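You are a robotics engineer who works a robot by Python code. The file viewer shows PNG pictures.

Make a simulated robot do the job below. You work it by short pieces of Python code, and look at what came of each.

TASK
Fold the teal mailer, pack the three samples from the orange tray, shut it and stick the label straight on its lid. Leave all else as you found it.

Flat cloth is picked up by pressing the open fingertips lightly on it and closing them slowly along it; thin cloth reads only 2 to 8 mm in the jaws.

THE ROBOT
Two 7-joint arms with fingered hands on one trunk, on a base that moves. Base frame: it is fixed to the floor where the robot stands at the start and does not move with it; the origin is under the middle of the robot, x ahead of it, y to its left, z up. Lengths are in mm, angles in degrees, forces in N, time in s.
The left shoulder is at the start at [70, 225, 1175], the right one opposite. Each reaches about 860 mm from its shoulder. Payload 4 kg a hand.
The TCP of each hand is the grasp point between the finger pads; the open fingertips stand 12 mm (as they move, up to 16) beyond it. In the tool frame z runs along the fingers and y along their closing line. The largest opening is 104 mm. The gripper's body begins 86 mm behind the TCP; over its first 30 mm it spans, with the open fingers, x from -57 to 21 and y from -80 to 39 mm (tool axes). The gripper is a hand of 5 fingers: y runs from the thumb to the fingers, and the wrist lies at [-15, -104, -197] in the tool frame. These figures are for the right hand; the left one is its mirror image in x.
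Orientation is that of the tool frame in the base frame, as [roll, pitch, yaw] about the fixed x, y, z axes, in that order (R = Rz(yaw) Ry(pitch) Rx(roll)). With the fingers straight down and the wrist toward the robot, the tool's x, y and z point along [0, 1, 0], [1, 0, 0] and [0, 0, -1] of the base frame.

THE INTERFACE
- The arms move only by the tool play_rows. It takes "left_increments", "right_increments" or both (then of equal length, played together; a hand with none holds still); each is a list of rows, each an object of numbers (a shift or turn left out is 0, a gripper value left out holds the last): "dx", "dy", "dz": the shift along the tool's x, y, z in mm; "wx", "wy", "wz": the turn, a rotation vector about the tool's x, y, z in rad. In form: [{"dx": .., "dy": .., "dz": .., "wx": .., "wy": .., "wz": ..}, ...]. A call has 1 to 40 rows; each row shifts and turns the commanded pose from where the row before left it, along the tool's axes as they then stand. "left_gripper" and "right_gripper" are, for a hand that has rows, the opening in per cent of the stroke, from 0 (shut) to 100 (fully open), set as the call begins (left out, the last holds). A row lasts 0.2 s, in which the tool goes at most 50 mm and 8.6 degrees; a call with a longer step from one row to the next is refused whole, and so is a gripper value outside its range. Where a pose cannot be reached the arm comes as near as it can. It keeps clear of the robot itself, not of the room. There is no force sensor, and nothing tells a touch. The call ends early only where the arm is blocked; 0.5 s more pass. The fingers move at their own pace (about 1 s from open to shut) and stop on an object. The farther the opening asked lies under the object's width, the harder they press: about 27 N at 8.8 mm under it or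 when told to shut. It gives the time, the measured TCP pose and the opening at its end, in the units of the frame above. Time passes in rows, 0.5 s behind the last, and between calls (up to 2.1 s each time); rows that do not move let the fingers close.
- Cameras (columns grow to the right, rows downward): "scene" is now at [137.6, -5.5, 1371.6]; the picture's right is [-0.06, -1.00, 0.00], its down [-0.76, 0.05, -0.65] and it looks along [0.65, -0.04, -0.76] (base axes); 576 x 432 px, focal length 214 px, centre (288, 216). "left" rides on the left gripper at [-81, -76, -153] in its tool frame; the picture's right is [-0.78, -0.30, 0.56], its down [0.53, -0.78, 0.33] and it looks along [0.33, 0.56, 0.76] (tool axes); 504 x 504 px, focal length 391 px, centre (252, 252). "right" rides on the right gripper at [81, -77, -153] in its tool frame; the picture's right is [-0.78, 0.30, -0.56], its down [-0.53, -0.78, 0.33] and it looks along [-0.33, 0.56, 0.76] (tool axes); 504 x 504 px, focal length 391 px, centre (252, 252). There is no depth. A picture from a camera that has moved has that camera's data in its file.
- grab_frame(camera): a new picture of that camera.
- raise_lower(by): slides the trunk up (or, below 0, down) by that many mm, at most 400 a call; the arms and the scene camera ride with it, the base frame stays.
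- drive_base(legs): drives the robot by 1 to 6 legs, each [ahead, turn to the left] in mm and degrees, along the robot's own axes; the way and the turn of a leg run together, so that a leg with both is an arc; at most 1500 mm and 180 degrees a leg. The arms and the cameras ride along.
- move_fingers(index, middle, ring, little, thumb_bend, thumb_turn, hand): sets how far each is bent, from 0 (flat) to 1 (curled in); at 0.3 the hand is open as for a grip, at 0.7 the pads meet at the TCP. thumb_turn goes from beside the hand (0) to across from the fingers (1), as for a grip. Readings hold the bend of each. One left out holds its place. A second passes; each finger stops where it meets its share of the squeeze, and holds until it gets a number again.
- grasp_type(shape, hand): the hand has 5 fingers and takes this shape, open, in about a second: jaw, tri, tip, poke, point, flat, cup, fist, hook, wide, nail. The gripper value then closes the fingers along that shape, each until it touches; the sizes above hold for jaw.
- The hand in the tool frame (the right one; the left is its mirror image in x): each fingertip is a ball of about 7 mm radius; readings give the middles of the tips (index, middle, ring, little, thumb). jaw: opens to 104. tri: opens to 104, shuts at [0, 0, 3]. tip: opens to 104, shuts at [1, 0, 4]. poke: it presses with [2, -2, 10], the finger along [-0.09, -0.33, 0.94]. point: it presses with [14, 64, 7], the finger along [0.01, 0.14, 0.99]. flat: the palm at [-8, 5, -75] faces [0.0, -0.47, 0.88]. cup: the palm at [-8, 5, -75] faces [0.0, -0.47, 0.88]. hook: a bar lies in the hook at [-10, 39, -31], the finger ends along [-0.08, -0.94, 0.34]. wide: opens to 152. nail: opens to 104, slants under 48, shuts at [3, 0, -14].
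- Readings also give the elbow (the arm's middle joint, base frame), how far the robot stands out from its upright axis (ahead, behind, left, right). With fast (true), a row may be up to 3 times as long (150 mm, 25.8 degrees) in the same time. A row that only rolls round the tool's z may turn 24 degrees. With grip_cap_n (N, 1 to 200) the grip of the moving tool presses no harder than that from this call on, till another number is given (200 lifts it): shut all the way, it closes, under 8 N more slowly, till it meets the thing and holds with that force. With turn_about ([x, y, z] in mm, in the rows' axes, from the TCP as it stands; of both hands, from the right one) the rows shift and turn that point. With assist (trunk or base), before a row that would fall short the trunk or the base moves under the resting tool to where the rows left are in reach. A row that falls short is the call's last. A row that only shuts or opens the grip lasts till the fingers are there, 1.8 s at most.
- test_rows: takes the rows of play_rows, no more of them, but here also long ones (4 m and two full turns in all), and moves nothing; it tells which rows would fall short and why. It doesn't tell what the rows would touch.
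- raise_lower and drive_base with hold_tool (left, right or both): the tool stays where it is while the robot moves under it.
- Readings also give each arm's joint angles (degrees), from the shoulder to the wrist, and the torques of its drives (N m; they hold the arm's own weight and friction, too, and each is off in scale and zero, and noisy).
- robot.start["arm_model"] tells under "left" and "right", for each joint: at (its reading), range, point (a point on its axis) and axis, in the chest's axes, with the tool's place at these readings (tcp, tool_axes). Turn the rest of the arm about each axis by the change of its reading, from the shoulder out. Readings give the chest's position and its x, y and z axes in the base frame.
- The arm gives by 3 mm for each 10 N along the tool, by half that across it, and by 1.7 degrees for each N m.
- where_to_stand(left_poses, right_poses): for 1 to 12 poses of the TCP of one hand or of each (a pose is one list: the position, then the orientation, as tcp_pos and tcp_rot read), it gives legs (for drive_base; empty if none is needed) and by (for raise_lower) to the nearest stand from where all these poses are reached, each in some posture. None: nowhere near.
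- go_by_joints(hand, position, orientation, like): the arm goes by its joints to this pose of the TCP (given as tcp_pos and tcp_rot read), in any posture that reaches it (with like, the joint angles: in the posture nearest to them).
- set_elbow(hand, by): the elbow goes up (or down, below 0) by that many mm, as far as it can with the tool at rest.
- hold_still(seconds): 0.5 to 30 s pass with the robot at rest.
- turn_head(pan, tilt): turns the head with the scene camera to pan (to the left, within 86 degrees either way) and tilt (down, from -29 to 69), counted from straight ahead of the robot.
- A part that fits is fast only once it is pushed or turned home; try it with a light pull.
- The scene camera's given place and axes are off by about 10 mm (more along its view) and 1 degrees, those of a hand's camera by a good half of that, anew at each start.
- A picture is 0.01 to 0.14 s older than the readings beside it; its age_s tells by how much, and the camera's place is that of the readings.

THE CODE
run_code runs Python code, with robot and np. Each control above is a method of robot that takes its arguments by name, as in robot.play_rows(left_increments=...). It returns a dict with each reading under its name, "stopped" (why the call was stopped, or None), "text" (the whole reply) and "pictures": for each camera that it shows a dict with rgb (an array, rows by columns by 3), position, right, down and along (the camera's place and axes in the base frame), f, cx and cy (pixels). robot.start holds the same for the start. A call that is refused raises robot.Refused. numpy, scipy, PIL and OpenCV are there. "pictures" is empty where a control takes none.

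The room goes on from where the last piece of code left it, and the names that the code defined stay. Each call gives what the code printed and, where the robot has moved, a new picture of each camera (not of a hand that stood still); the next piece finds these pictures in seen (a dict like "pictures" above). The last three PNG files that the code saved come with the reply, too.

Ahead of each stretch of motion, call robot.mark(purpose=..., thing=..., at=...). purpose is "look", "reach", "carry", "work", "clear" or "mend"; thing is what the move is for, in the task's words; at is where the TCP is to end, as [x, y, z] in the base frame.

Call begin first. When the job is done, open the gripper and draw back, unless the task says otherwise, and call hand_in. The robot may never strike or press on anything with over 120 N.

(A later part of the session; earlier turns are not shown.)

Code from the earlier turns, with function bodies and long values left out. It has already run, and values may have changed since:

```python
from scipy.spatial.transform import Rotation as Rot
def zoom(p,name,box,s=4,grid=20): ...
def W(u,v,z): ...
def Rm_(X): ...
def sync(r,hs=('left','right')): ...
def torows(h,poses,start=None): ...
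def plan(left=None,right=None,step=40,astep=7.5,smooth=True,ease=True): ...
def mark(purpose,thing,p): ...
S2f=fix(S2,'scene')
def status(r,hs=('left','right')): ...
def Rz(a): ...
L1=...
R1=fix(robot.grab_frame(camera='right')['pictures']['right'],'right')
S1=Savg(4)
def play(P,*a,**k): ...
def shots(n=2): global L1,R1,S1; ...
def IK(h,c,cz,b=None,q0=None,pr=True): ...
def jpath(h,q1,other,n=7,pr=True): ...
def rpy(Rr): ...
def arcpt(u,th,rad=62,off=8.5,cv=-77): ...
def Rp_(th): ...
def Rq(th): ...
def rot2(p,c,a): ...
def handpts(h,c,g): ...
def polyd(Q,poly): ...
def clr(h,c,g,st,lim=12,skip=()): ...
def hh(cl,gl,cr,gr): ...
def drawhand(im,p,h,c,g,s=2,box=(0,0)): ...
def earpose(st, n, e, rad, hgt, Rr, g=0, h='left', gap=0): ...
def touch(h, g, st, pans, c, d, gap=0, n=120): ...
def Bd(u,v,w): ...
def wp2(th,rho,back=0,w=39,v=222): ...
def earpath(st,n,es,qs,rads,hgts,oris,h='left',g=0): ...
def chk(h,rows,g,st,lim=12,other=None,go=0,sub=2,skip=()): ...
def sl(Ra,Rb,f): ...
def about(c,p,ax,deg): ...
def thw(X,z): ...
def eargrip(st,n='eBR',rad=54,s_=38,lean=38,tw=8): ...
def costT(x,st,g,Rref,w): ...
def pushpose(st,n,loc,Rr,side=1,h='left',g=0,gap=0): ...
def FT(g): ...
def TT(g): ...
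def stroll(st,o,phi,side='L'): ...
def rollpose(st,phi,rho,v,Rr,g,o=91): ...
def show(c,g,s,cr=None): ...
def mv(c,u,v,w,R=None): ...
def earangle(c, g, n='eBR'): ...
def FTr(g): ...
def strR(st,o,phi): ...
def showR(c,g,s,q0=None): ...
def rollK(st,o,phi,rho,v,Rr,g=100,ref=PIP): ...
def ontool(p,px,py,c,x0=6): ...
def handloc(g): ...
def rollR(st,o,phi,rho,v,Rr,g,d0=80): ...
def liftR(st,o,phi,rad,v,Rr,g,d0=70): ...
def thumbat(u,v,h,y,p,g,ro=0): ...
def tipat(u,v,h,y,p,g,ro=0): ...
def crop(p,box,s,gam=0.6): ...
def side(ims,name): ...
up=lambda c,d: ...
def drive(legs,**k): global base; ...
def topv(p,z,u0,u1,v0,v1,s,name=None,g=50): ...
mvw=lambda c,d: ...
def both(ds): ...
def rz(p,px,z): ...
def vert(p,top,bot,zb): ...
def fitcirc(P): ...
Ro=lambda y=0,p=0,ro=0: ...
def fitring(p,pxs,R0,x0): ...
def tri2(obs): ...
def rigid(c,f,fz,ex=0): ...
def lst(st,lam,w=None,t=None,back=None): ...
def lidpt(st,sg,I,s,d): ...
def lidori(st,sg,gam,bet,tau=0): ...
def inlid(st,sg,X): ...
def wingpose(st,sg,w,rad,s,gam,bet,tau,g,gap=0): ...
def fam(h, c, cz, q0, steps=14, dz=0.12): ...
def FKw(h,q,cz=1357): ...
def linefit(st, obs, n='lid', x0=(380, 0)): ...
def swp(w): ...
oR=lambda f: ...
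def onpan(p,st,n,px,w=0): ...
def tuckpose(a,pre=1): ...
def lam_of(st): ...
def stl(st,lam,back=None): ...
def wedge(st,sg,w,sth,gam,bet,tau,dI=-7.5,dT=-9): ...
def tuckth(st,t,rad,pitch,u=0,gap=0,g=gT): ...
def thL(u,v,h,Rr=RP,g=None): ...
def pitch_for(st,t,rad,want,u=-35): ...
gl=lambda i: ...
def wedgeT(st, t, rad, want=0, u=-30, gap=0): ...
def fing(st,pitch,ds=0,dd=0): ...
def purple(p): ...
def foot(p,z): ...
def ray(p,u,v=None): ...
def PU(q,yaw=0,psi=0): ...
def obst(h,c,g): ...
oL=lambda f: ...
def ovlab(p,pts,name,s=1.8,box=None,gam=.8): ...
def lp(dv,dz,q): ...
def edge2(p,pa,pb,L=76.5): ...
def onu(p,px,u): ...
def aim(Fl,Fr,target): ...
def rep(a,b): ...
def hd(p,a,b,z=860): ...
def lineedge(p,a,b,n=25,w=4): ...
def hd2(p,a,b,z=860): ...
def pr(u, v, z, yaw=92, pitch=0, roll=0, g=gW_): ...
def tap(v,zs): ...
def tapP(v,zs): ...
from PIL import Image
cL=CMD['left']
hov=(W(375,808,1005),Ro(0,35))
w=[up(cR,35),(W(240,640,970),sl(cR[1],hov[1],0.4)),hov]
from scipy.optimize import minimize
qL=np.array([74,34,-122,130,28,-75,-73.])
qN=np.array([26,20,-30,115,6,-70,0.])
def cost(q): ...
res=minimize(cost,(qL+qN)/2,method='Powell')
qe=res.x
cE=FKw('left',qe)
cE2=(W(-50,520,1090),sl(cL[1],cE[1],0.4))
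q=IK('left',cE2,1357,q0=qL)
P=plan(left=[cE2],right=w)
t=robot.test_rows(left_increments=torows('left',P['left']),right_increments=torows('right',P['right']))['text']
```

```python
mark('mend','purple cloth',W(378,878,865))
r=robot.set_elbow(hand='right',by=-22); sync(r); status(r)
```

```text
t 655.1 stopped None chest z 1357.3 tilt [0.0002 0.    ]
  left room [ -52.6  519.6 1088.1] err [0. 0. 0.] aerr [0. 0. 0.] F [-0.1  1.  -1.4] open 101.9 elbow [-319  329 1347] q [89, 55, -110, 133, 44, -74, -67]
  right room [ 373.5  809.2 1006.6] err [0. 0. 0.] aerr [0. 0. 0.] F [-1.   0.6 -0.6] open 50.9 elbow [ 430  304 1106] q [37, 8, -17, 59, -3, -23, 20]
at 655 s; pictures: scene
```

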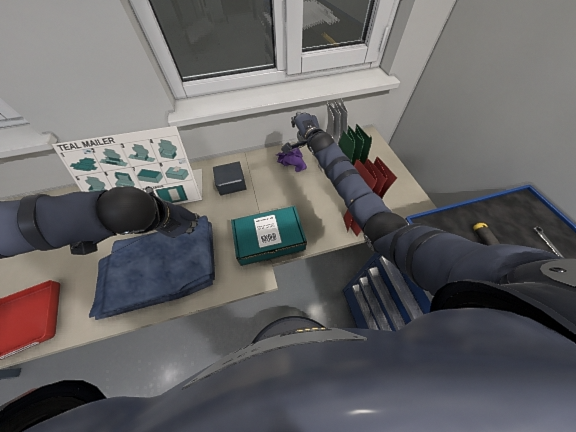

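```python
mark('mend','purple cloth',W(365,880,870))
r=drive([[70,1.0]]); status(r)
r=robot.raise_lower(by=-130); sync(r); status(r)
shots()
Image.fromarray(R1['rgb']).resize((1008,1008)).save('r.png')
Image.fromarray(S1['rgb']).resize((1152,864)).save('s.png')
a=topv(R1,800,240,500,760,1020,2.5); b=topv(S2f,800,240,500,760,1020,2.5)
im=Image.new('RGB',(a.width*2,a.height)); im.paste(a,(0,0)); im.paste(b,(a.width,0)); im.save('c.png')
```

```text
t 656.7 stopped None base [155.9 102.4  30.7] room heading -1.7
t 656.7 stopped None chest z 1357.1 tilt [0.004  0.0026]
  left room [ -57.8  591.4 1085.2] err [0. 0. 0.] aerr [0. 0. 0.] F [-0.2  1.8 -1.6] open 102.0 elbow [-320  392 1346] q [89, 55, -110, 133, 44, -74, -67]
  right room [ 364.   887.7 1000.9] err [0. 0. 0.] aerr [0. 0. 0.] F [-0.7  1.7 -1. ] open 50.9 elbow [ 426  378 1106] q [37, 8, -17, 59, -3, -23, 20]
t 658.8 stopped None chest z 1228.1 tilt [-0.0001  0.    ]
  left room [-58.7 586.1 957.7] err [0. 0. 0.] aerr [0. 0. 0.] F [-0.5 -0.2  0.5] open 102.0 elbow [-319  390 1221] q [89, 55, -110, 133, 44, -74, -68]
  right room [362.3 884.7 876.4] err [0. 0. 0.] aerr [0. 0. 0.] F [-0.7 -2.8  0.7] open 50.9 elbow [423 377 976] q [37, 8, -17, 59, -4, -23, 21]
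at 659 s; pictures: scene, right, left, r.png, s.png, c.png
```

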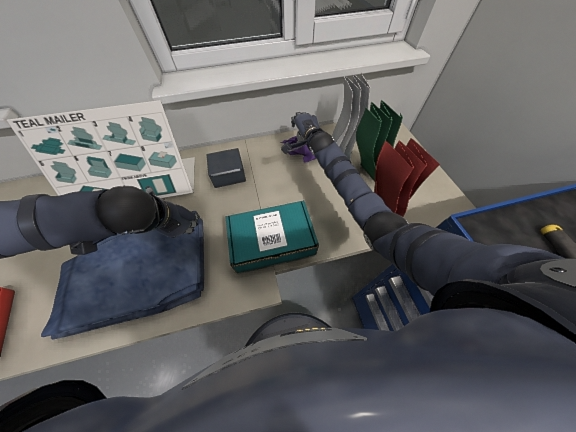

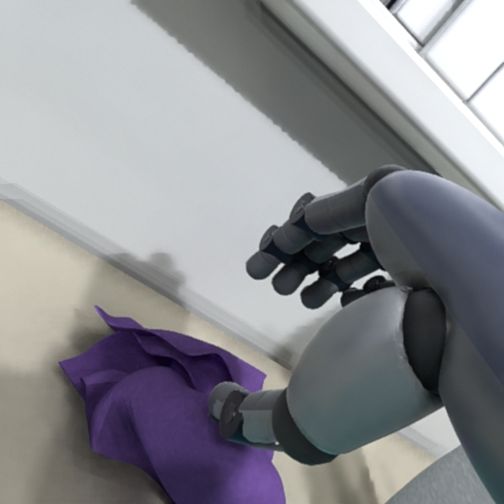

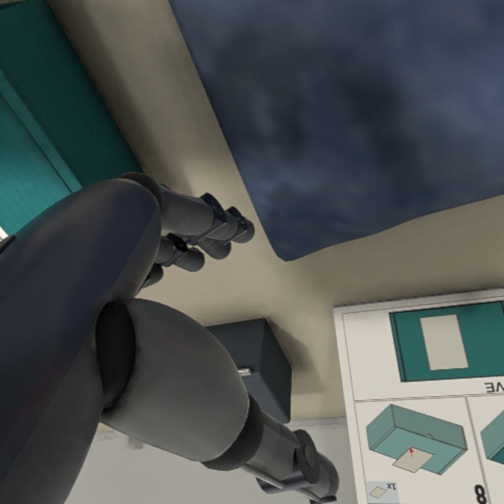

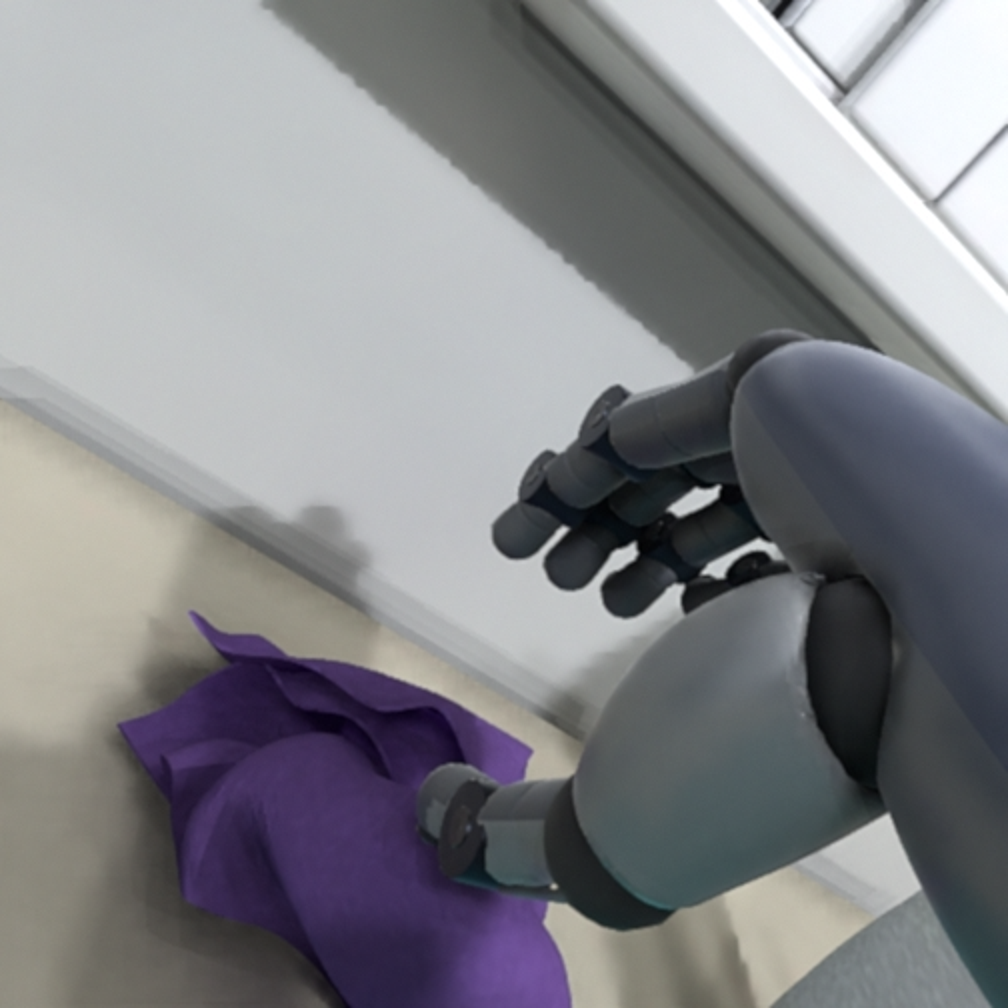

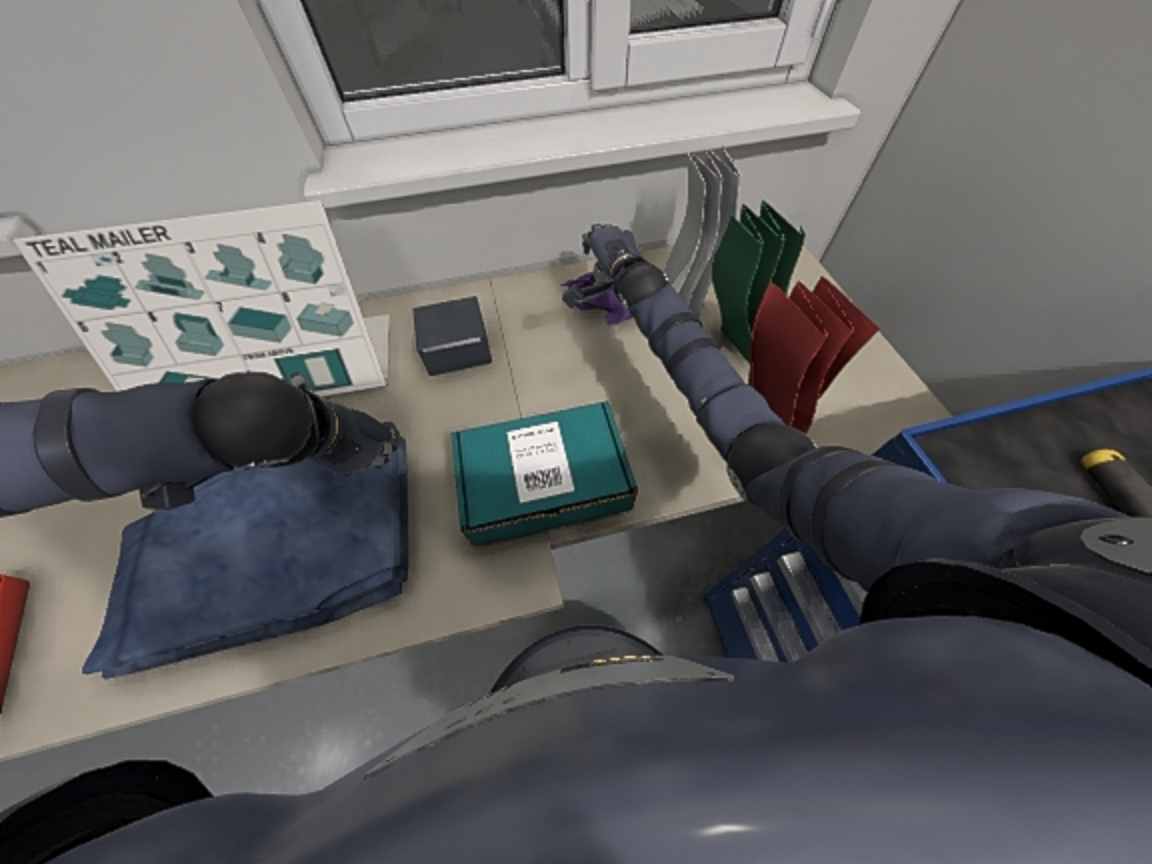

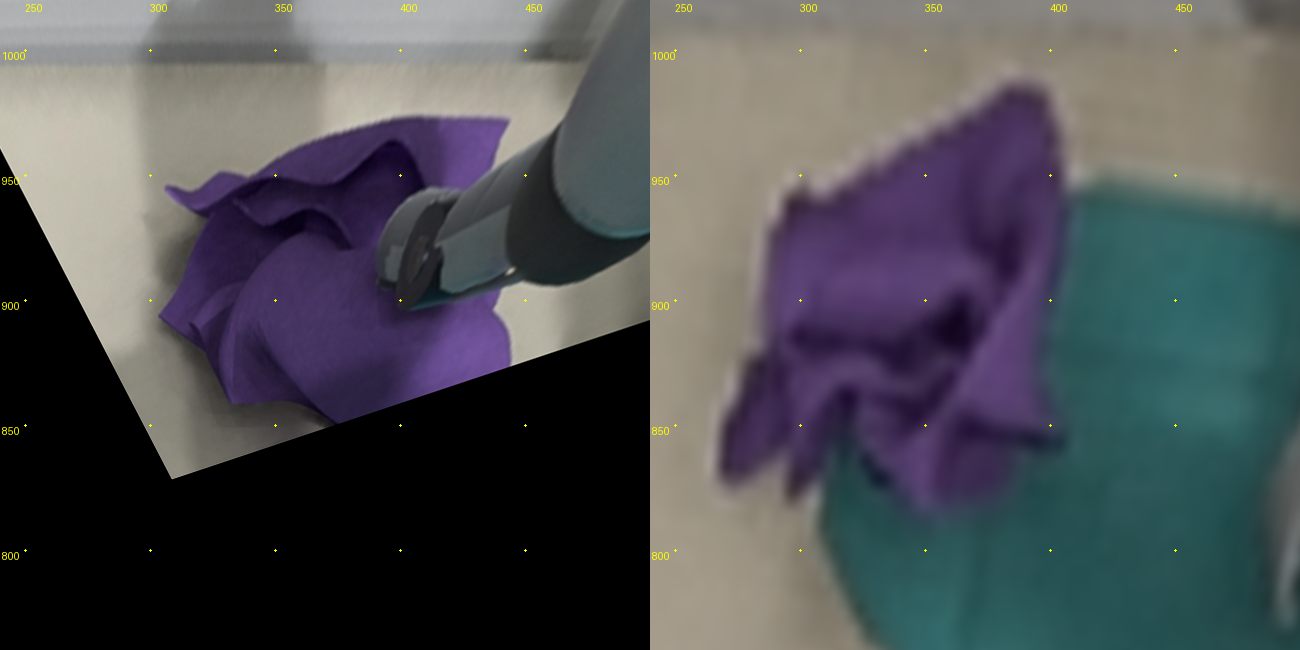

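```python
c1=(W(372,890,803),Ro(1,30))
P=plan(right=[up(c1,22),c1],step=18)
t=robot.test_rows(right_increments=torows('right',P['right']))['text']; print(t[:100]); assert 'short' not in t
print([obst('right',c,6) for c in P['right']])
mark('mend','purple cloth',c1[0])
r=play(P,rg=4)
shots()
Image.fromarray(R1['rgb']).resize((1008,1008)).save('r.png')
```

```text
every row is in reach
right fingertips at the last pose, as now bent (base frame): [[973.0, 184.0, 8
[{}, {}, {}, {'table': (28, 'thT')}, {'table': (13, 'thT')}, {'table': (6, 'thT')}]
t 660.5 stopped None chest z 1228.0 tilt [0.     0.0001]
  right room [374.4 890.2 802. ] err [ 2.4  0.2 -1. ] aerr [ 0.1 -0.1  0. ] F [-1.3  0.   0.1] open 4.6 elbow [418 397 997] q [42, 6, -18, 39, -2, -13, 20]
at 661 s; pictures: scene, right, r.png
```

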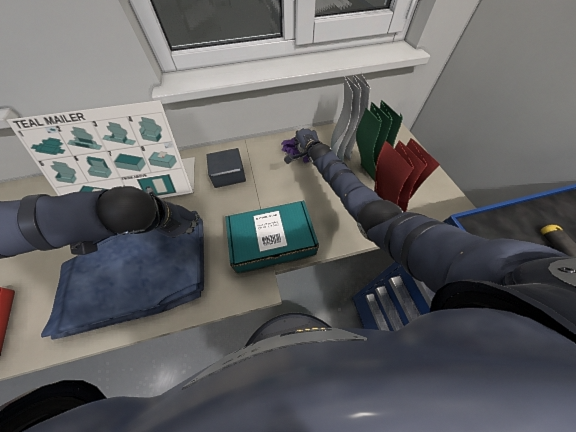

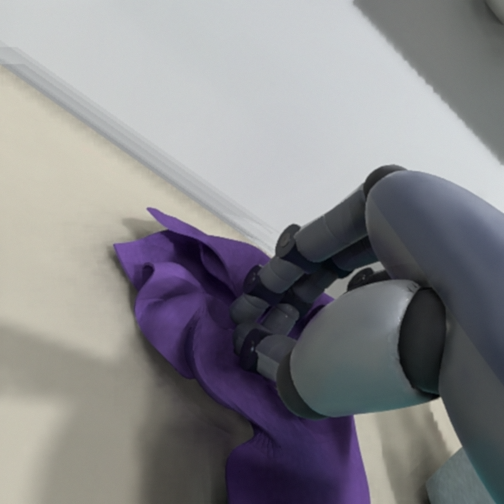

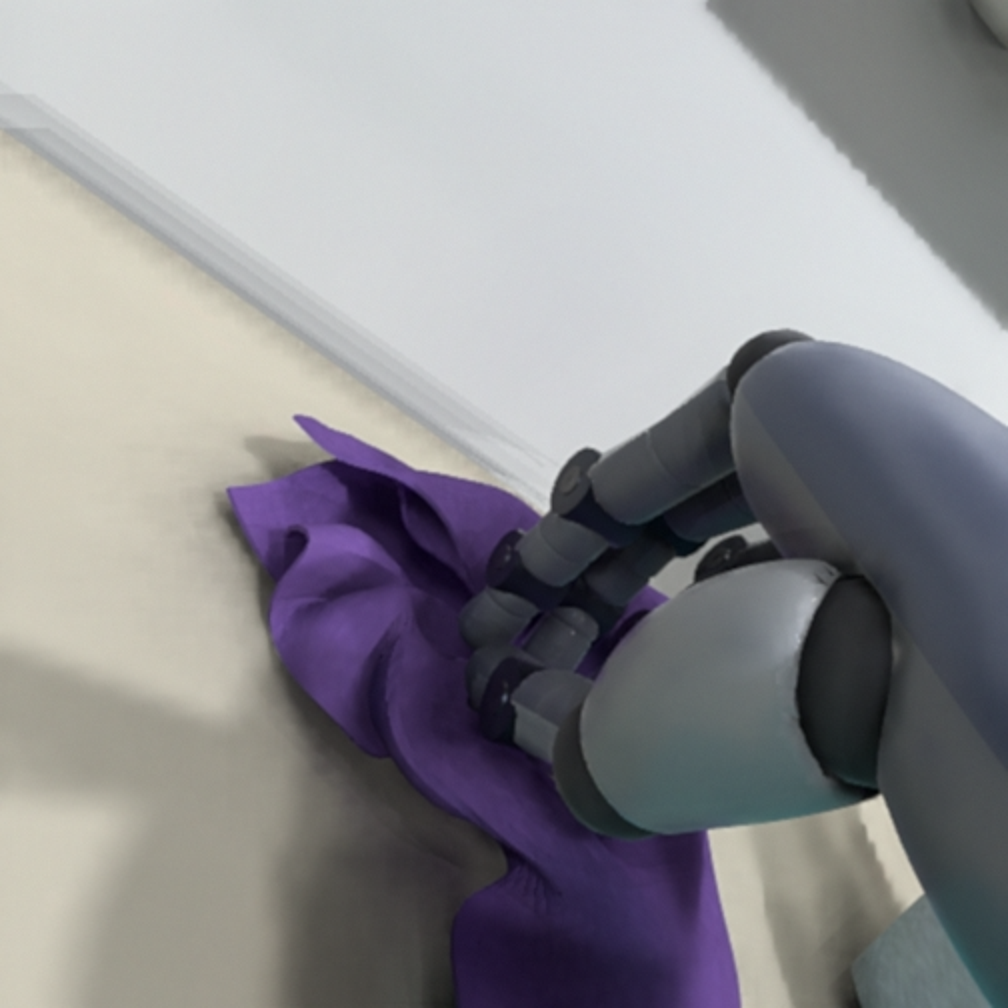

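```python
Rprev=R1
c2=up(c1,-4); c3=mvw(c2,W(-36,-1,0))
mark('mend','purple cloth',c3[0])
rows=[c2]+[mvw(c2,W(-36,-1,0)*f) for f in (0.15,0.4,0.65,0.88,1)]
r=play({'right':rows})
shots()
a=topv(Rprev,792,240,500,760,1020,2.5); b=topv(R1,792,240,500,760,1020,2.5)
im=Image.new('RGB',(a.width*2,a.height)); im.paste(a,(0,0)); im.paste(b,(a.width,0)); im.save('c.png')
```

```text
t 662.2 stopped None chest z 1228.0 tilt [-0.0002  0.0001]
  right room [335.  888.5 796.6] err [-1.  -0.5 -2.4] aerr [ 0.1 -0.1  0. ] F [-1.5  3.8 -0.4] open 2.9 elbow [380 398 994] q [42, -1, -10, 38, -13, -13, 21]
at 662 s; pictures: scene, right, c.png
```

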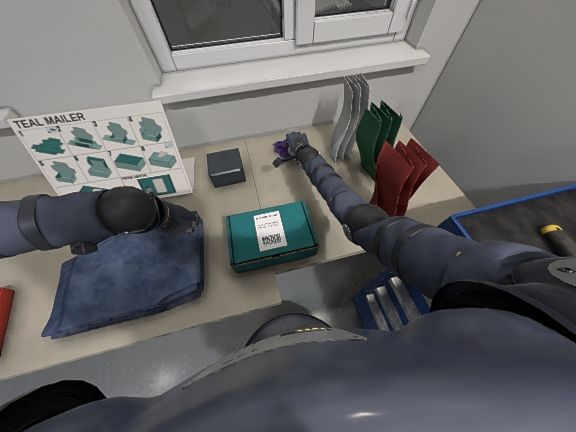

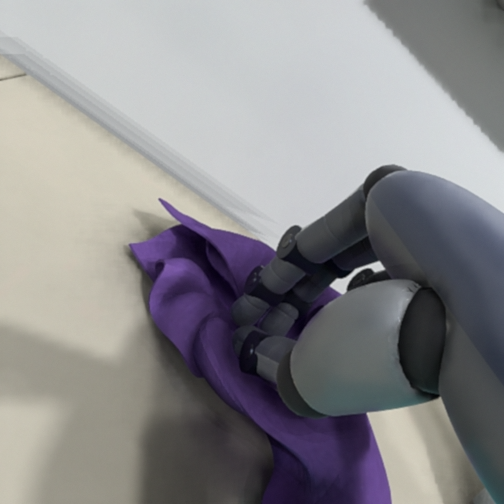

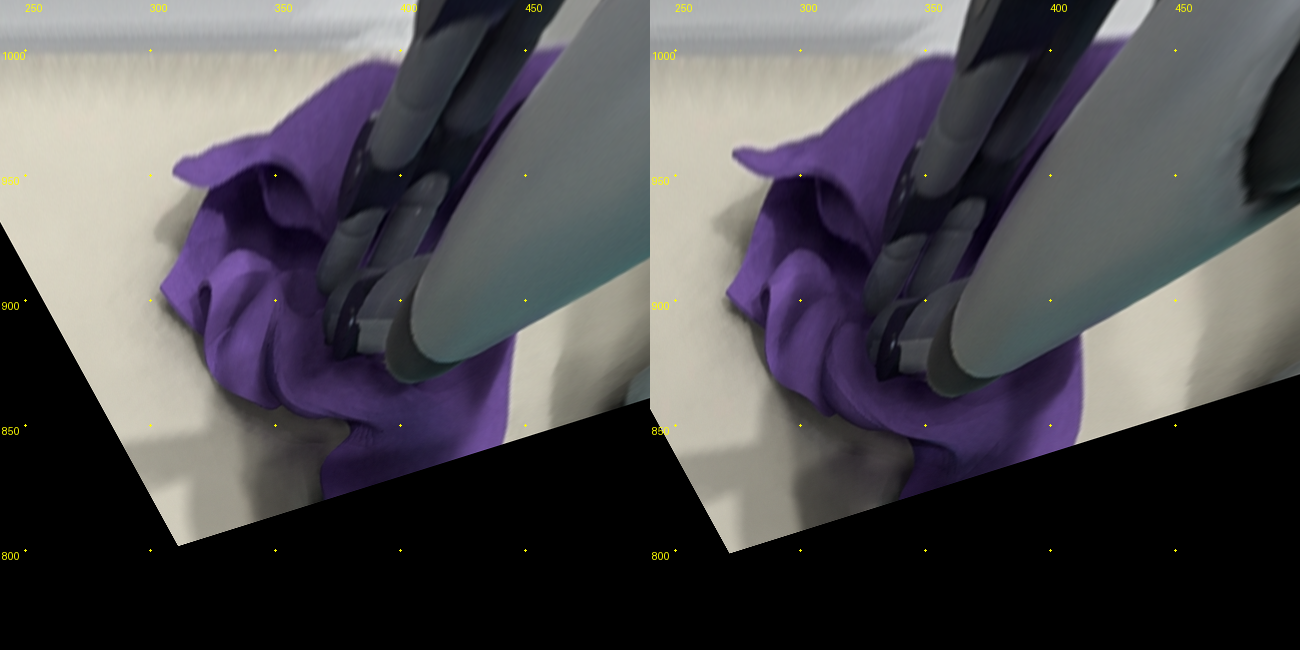

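```python
c4=mvw(c3,W(0,-6,62)); c5=(W(345,720,1060),Ro(0,50))
q=[42,-1,-10,38,-13,-13,21]
q=IK('right',c4,1228,q0=q); q=IK('right',c5,1228,q0=q)
mark('clear','purple cloth',c5[0])
r=play({'right':[mvw(c3,W(0,-1,10)),mvw(c3,W(0,-3,34)),c4]},rg=8)
shots(1)
print(foot(R1,800))
Image.fromarray(R1['rgb']).save('r.png')
```

```text
right [39, 5, -19, 56, -5, -27, 23] e 0.0 elbow [410 389 986] wrist [354 694 980]
right [16, 13, -15, 119, -12, -48, 25] e 0.0 elbow [456 270 923] wrist [ 360  502 1107]
t 663.3 stopped None chest z 1228.0 tilt [0.     0.0002]
  right room [336.6 881.1 858.7] err [ 0.6 -1.9 -2.3] aerr [ 0.1 -0.1 -0.1] F [-0.8 -3.1  0.9] open 8.6 elbow [402 386 978] q [38, 3, -15, 56, -6, -27, 18]
(array([336., 887.]), array([272., 834.]), array([405., 968.]), 30103)
at 663 s; pictures: scene, right, r.png
```

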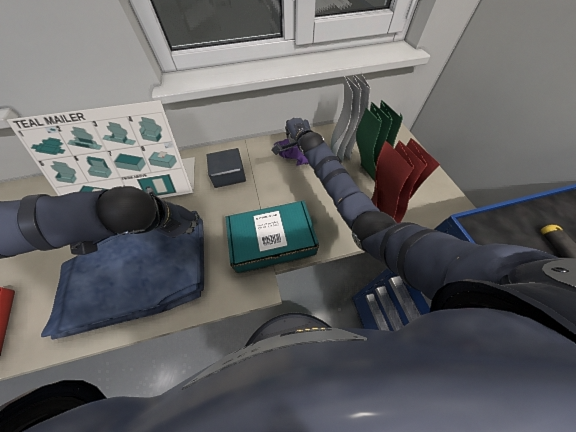

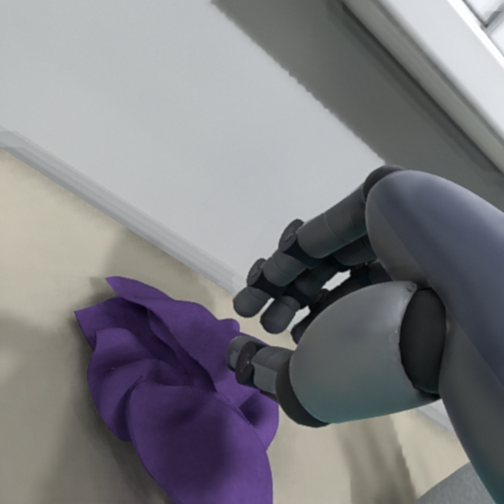

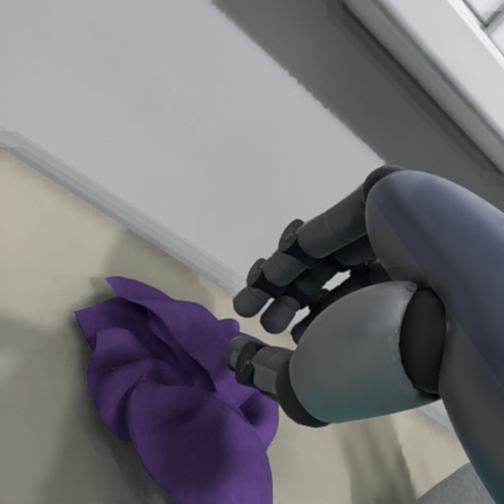

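```python
c5=(W(335,750,1010),Ro(0,42))
P=plan(right=[c5],step=36)
t=robot.test_rows(right_increments=torows('right',P['right']))['text']; assert 'short' not in t
mark('clear','purple cloth',c5[0]+[0,0,150])
r=play(P,rg=100)
r=robot.raise_lower(by=150); sync(r); status(r)
shots(4)
Image.fromarray(S1['rgb']).resize((1152,864),Image.BICUBIC).save('s.png')
zoom(S1,'z.png',(200,130,420,290),5,0)
topv(S1,859,20,340,390,640,3,'t.png')
print(foot(S1,800))
```

```text
t 665.7 stopped None chest z 1228.1 tilt [0.0002 0.0001]
  right room [ 333.7  751.  1008.9] err [-1.3  1.  -1.1] aerr [-0.1 -0.4 -0.2] F [-0.3 -0.5  0. ] open 95.9 elbow [463 292 933] q [21, 15, -20, 110, -11, -51, 29]
t 668.2 stopped None chest z 1376.3 tilt [0.0003 0.0003]
  left room [ -58.9  587.9 1106.4] err [0. 0. 0.] aerr [0. 0. 0.] F [-0.2  2.  -2.3] open 102.0 elbow [-321  390 1366] q [89, 55, -110, 133, 44, -74, -68]
  right room [ 334.1  749.6 1157.8] err [0. 0. 0.] aerr [0. 0. 0.] F [-0.4  1.3 -0.4] open 95.9 elbow [ 465  294 1081] q [21, 15, -20, 110, -11, -51, 29]
(array([344., 892.]), array([277., 804.]), array([396., 962.]), 457)
at 670 s; pictures: scene, right, left, s.png, z.png, t.png
```

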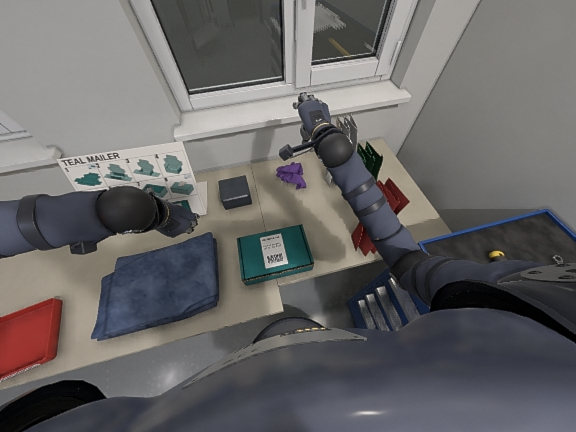

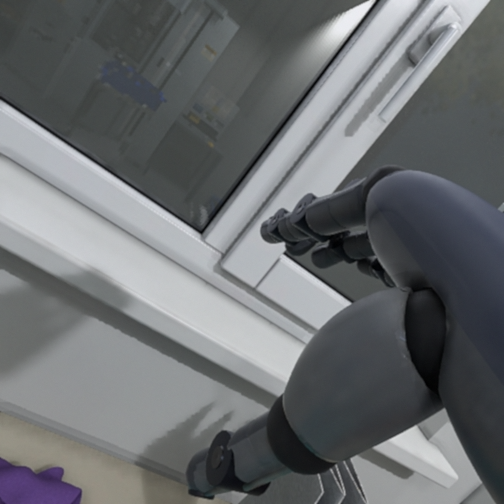

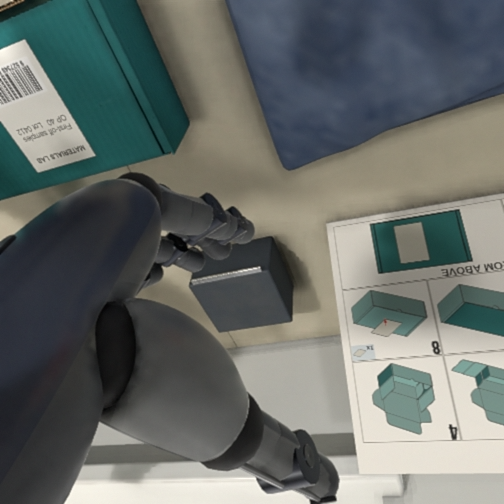

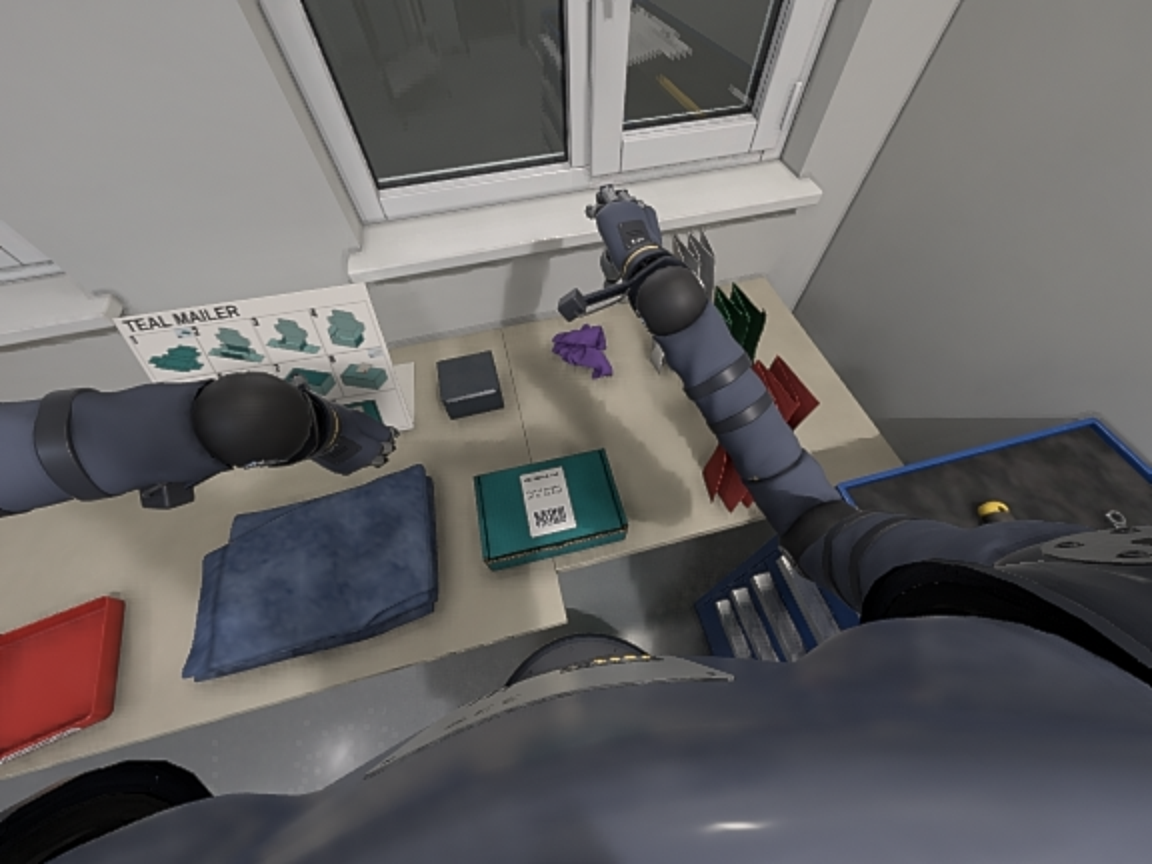

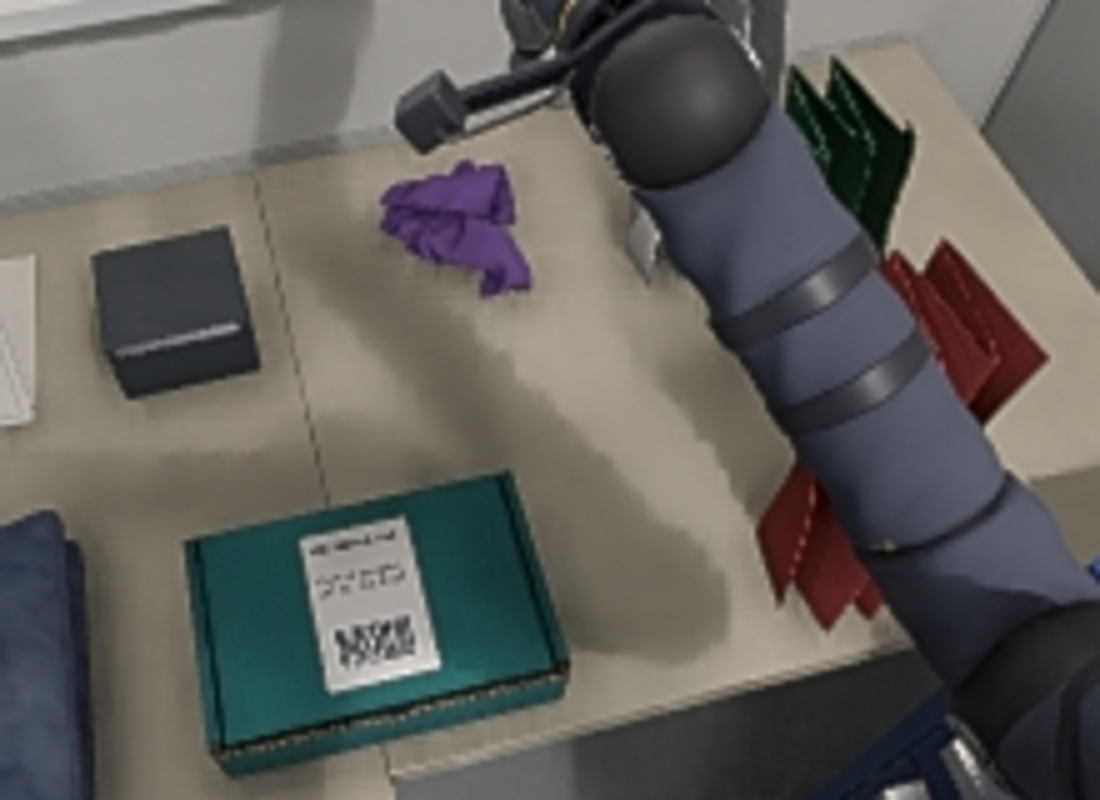

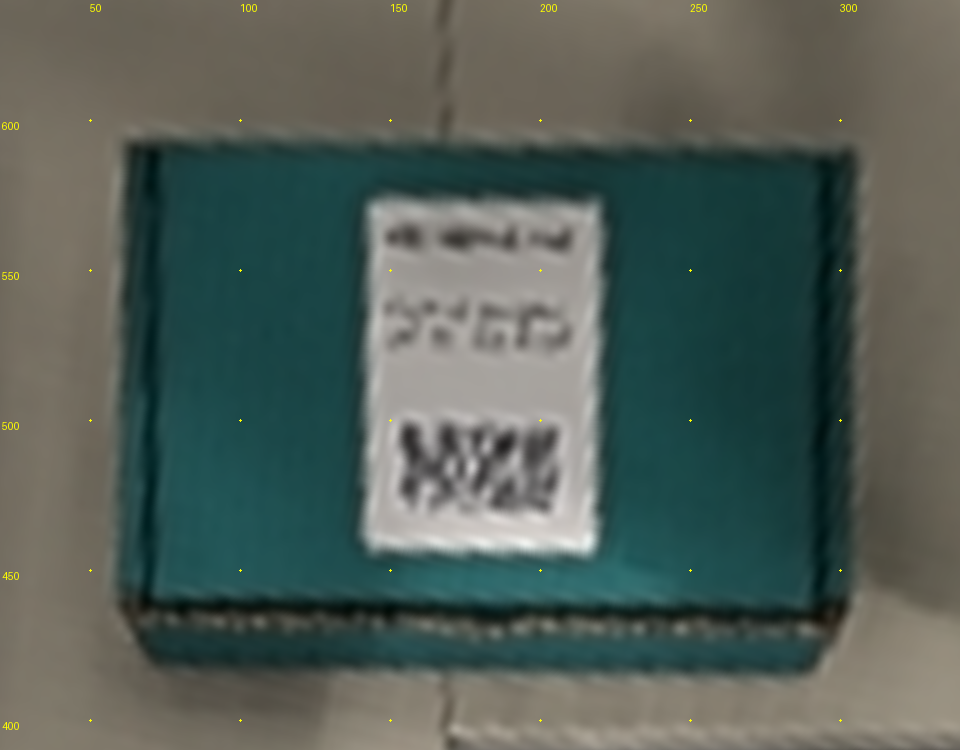

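```python
zoom(L1,'a.png',(0,0,210,210),4.5,0)
im=Image.fromarray(np.asarray(L1['rgb']).astype(np.uint8)).crop((320,190,504,400)).rotate(180).resize((920,1050),Image.BICUBIC); im.save('b.png')
topv(L1,859,40,240,430,620,4,'c.png')
```

```text
at 670 s; pictures: a.png, b.png, c.png
```

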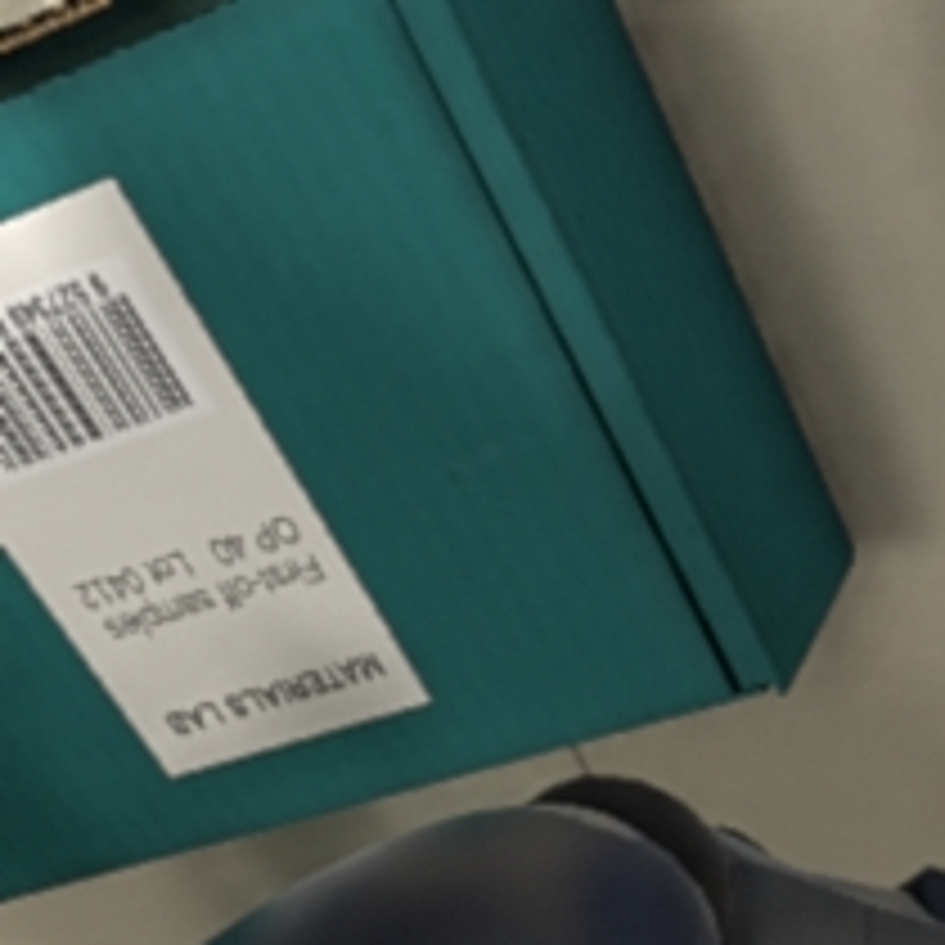

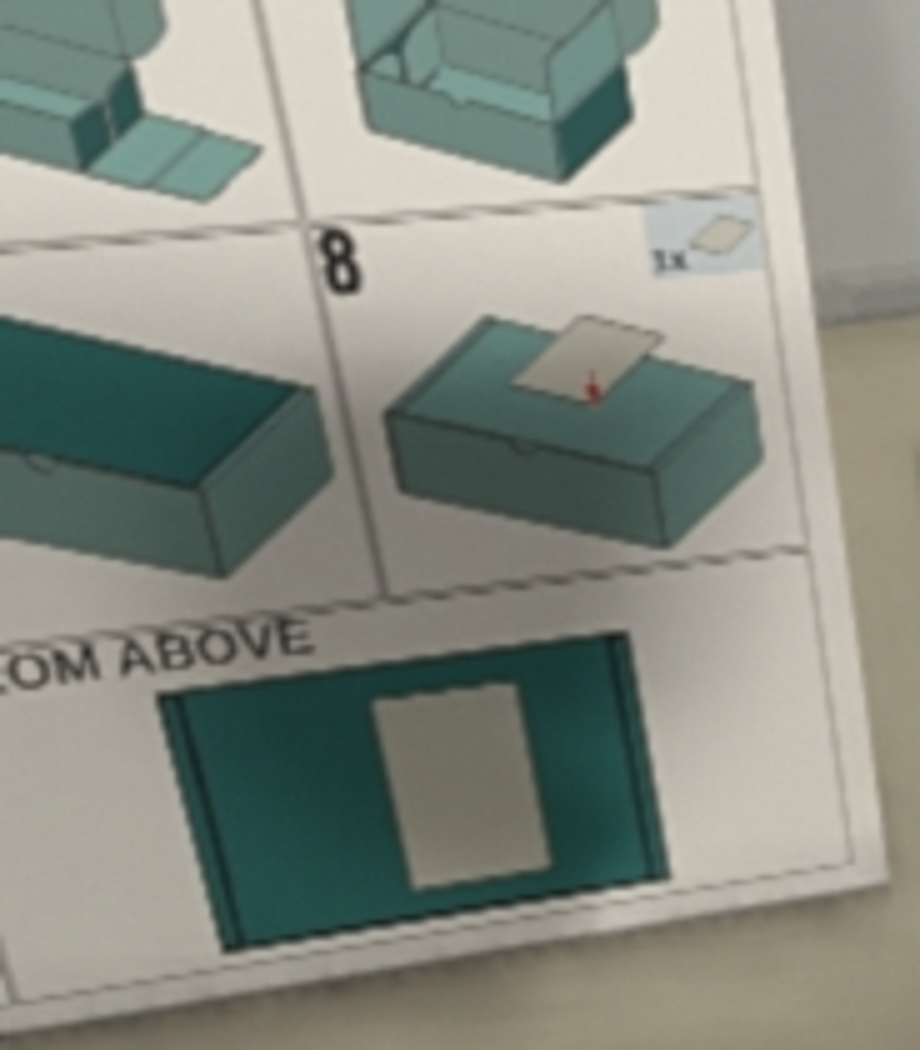

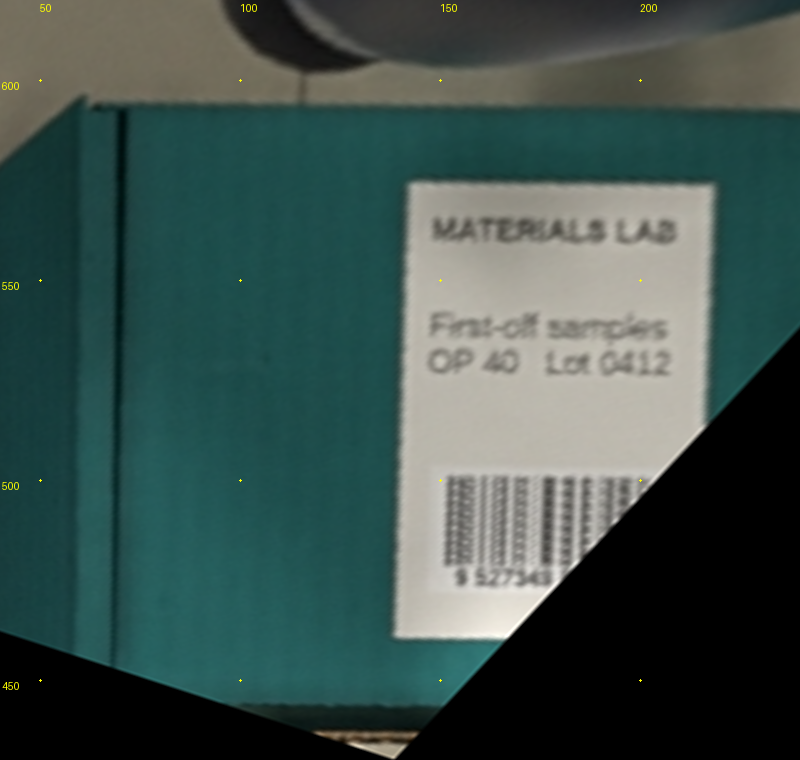

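Request:
hand_in()

```text
Handed in.
```

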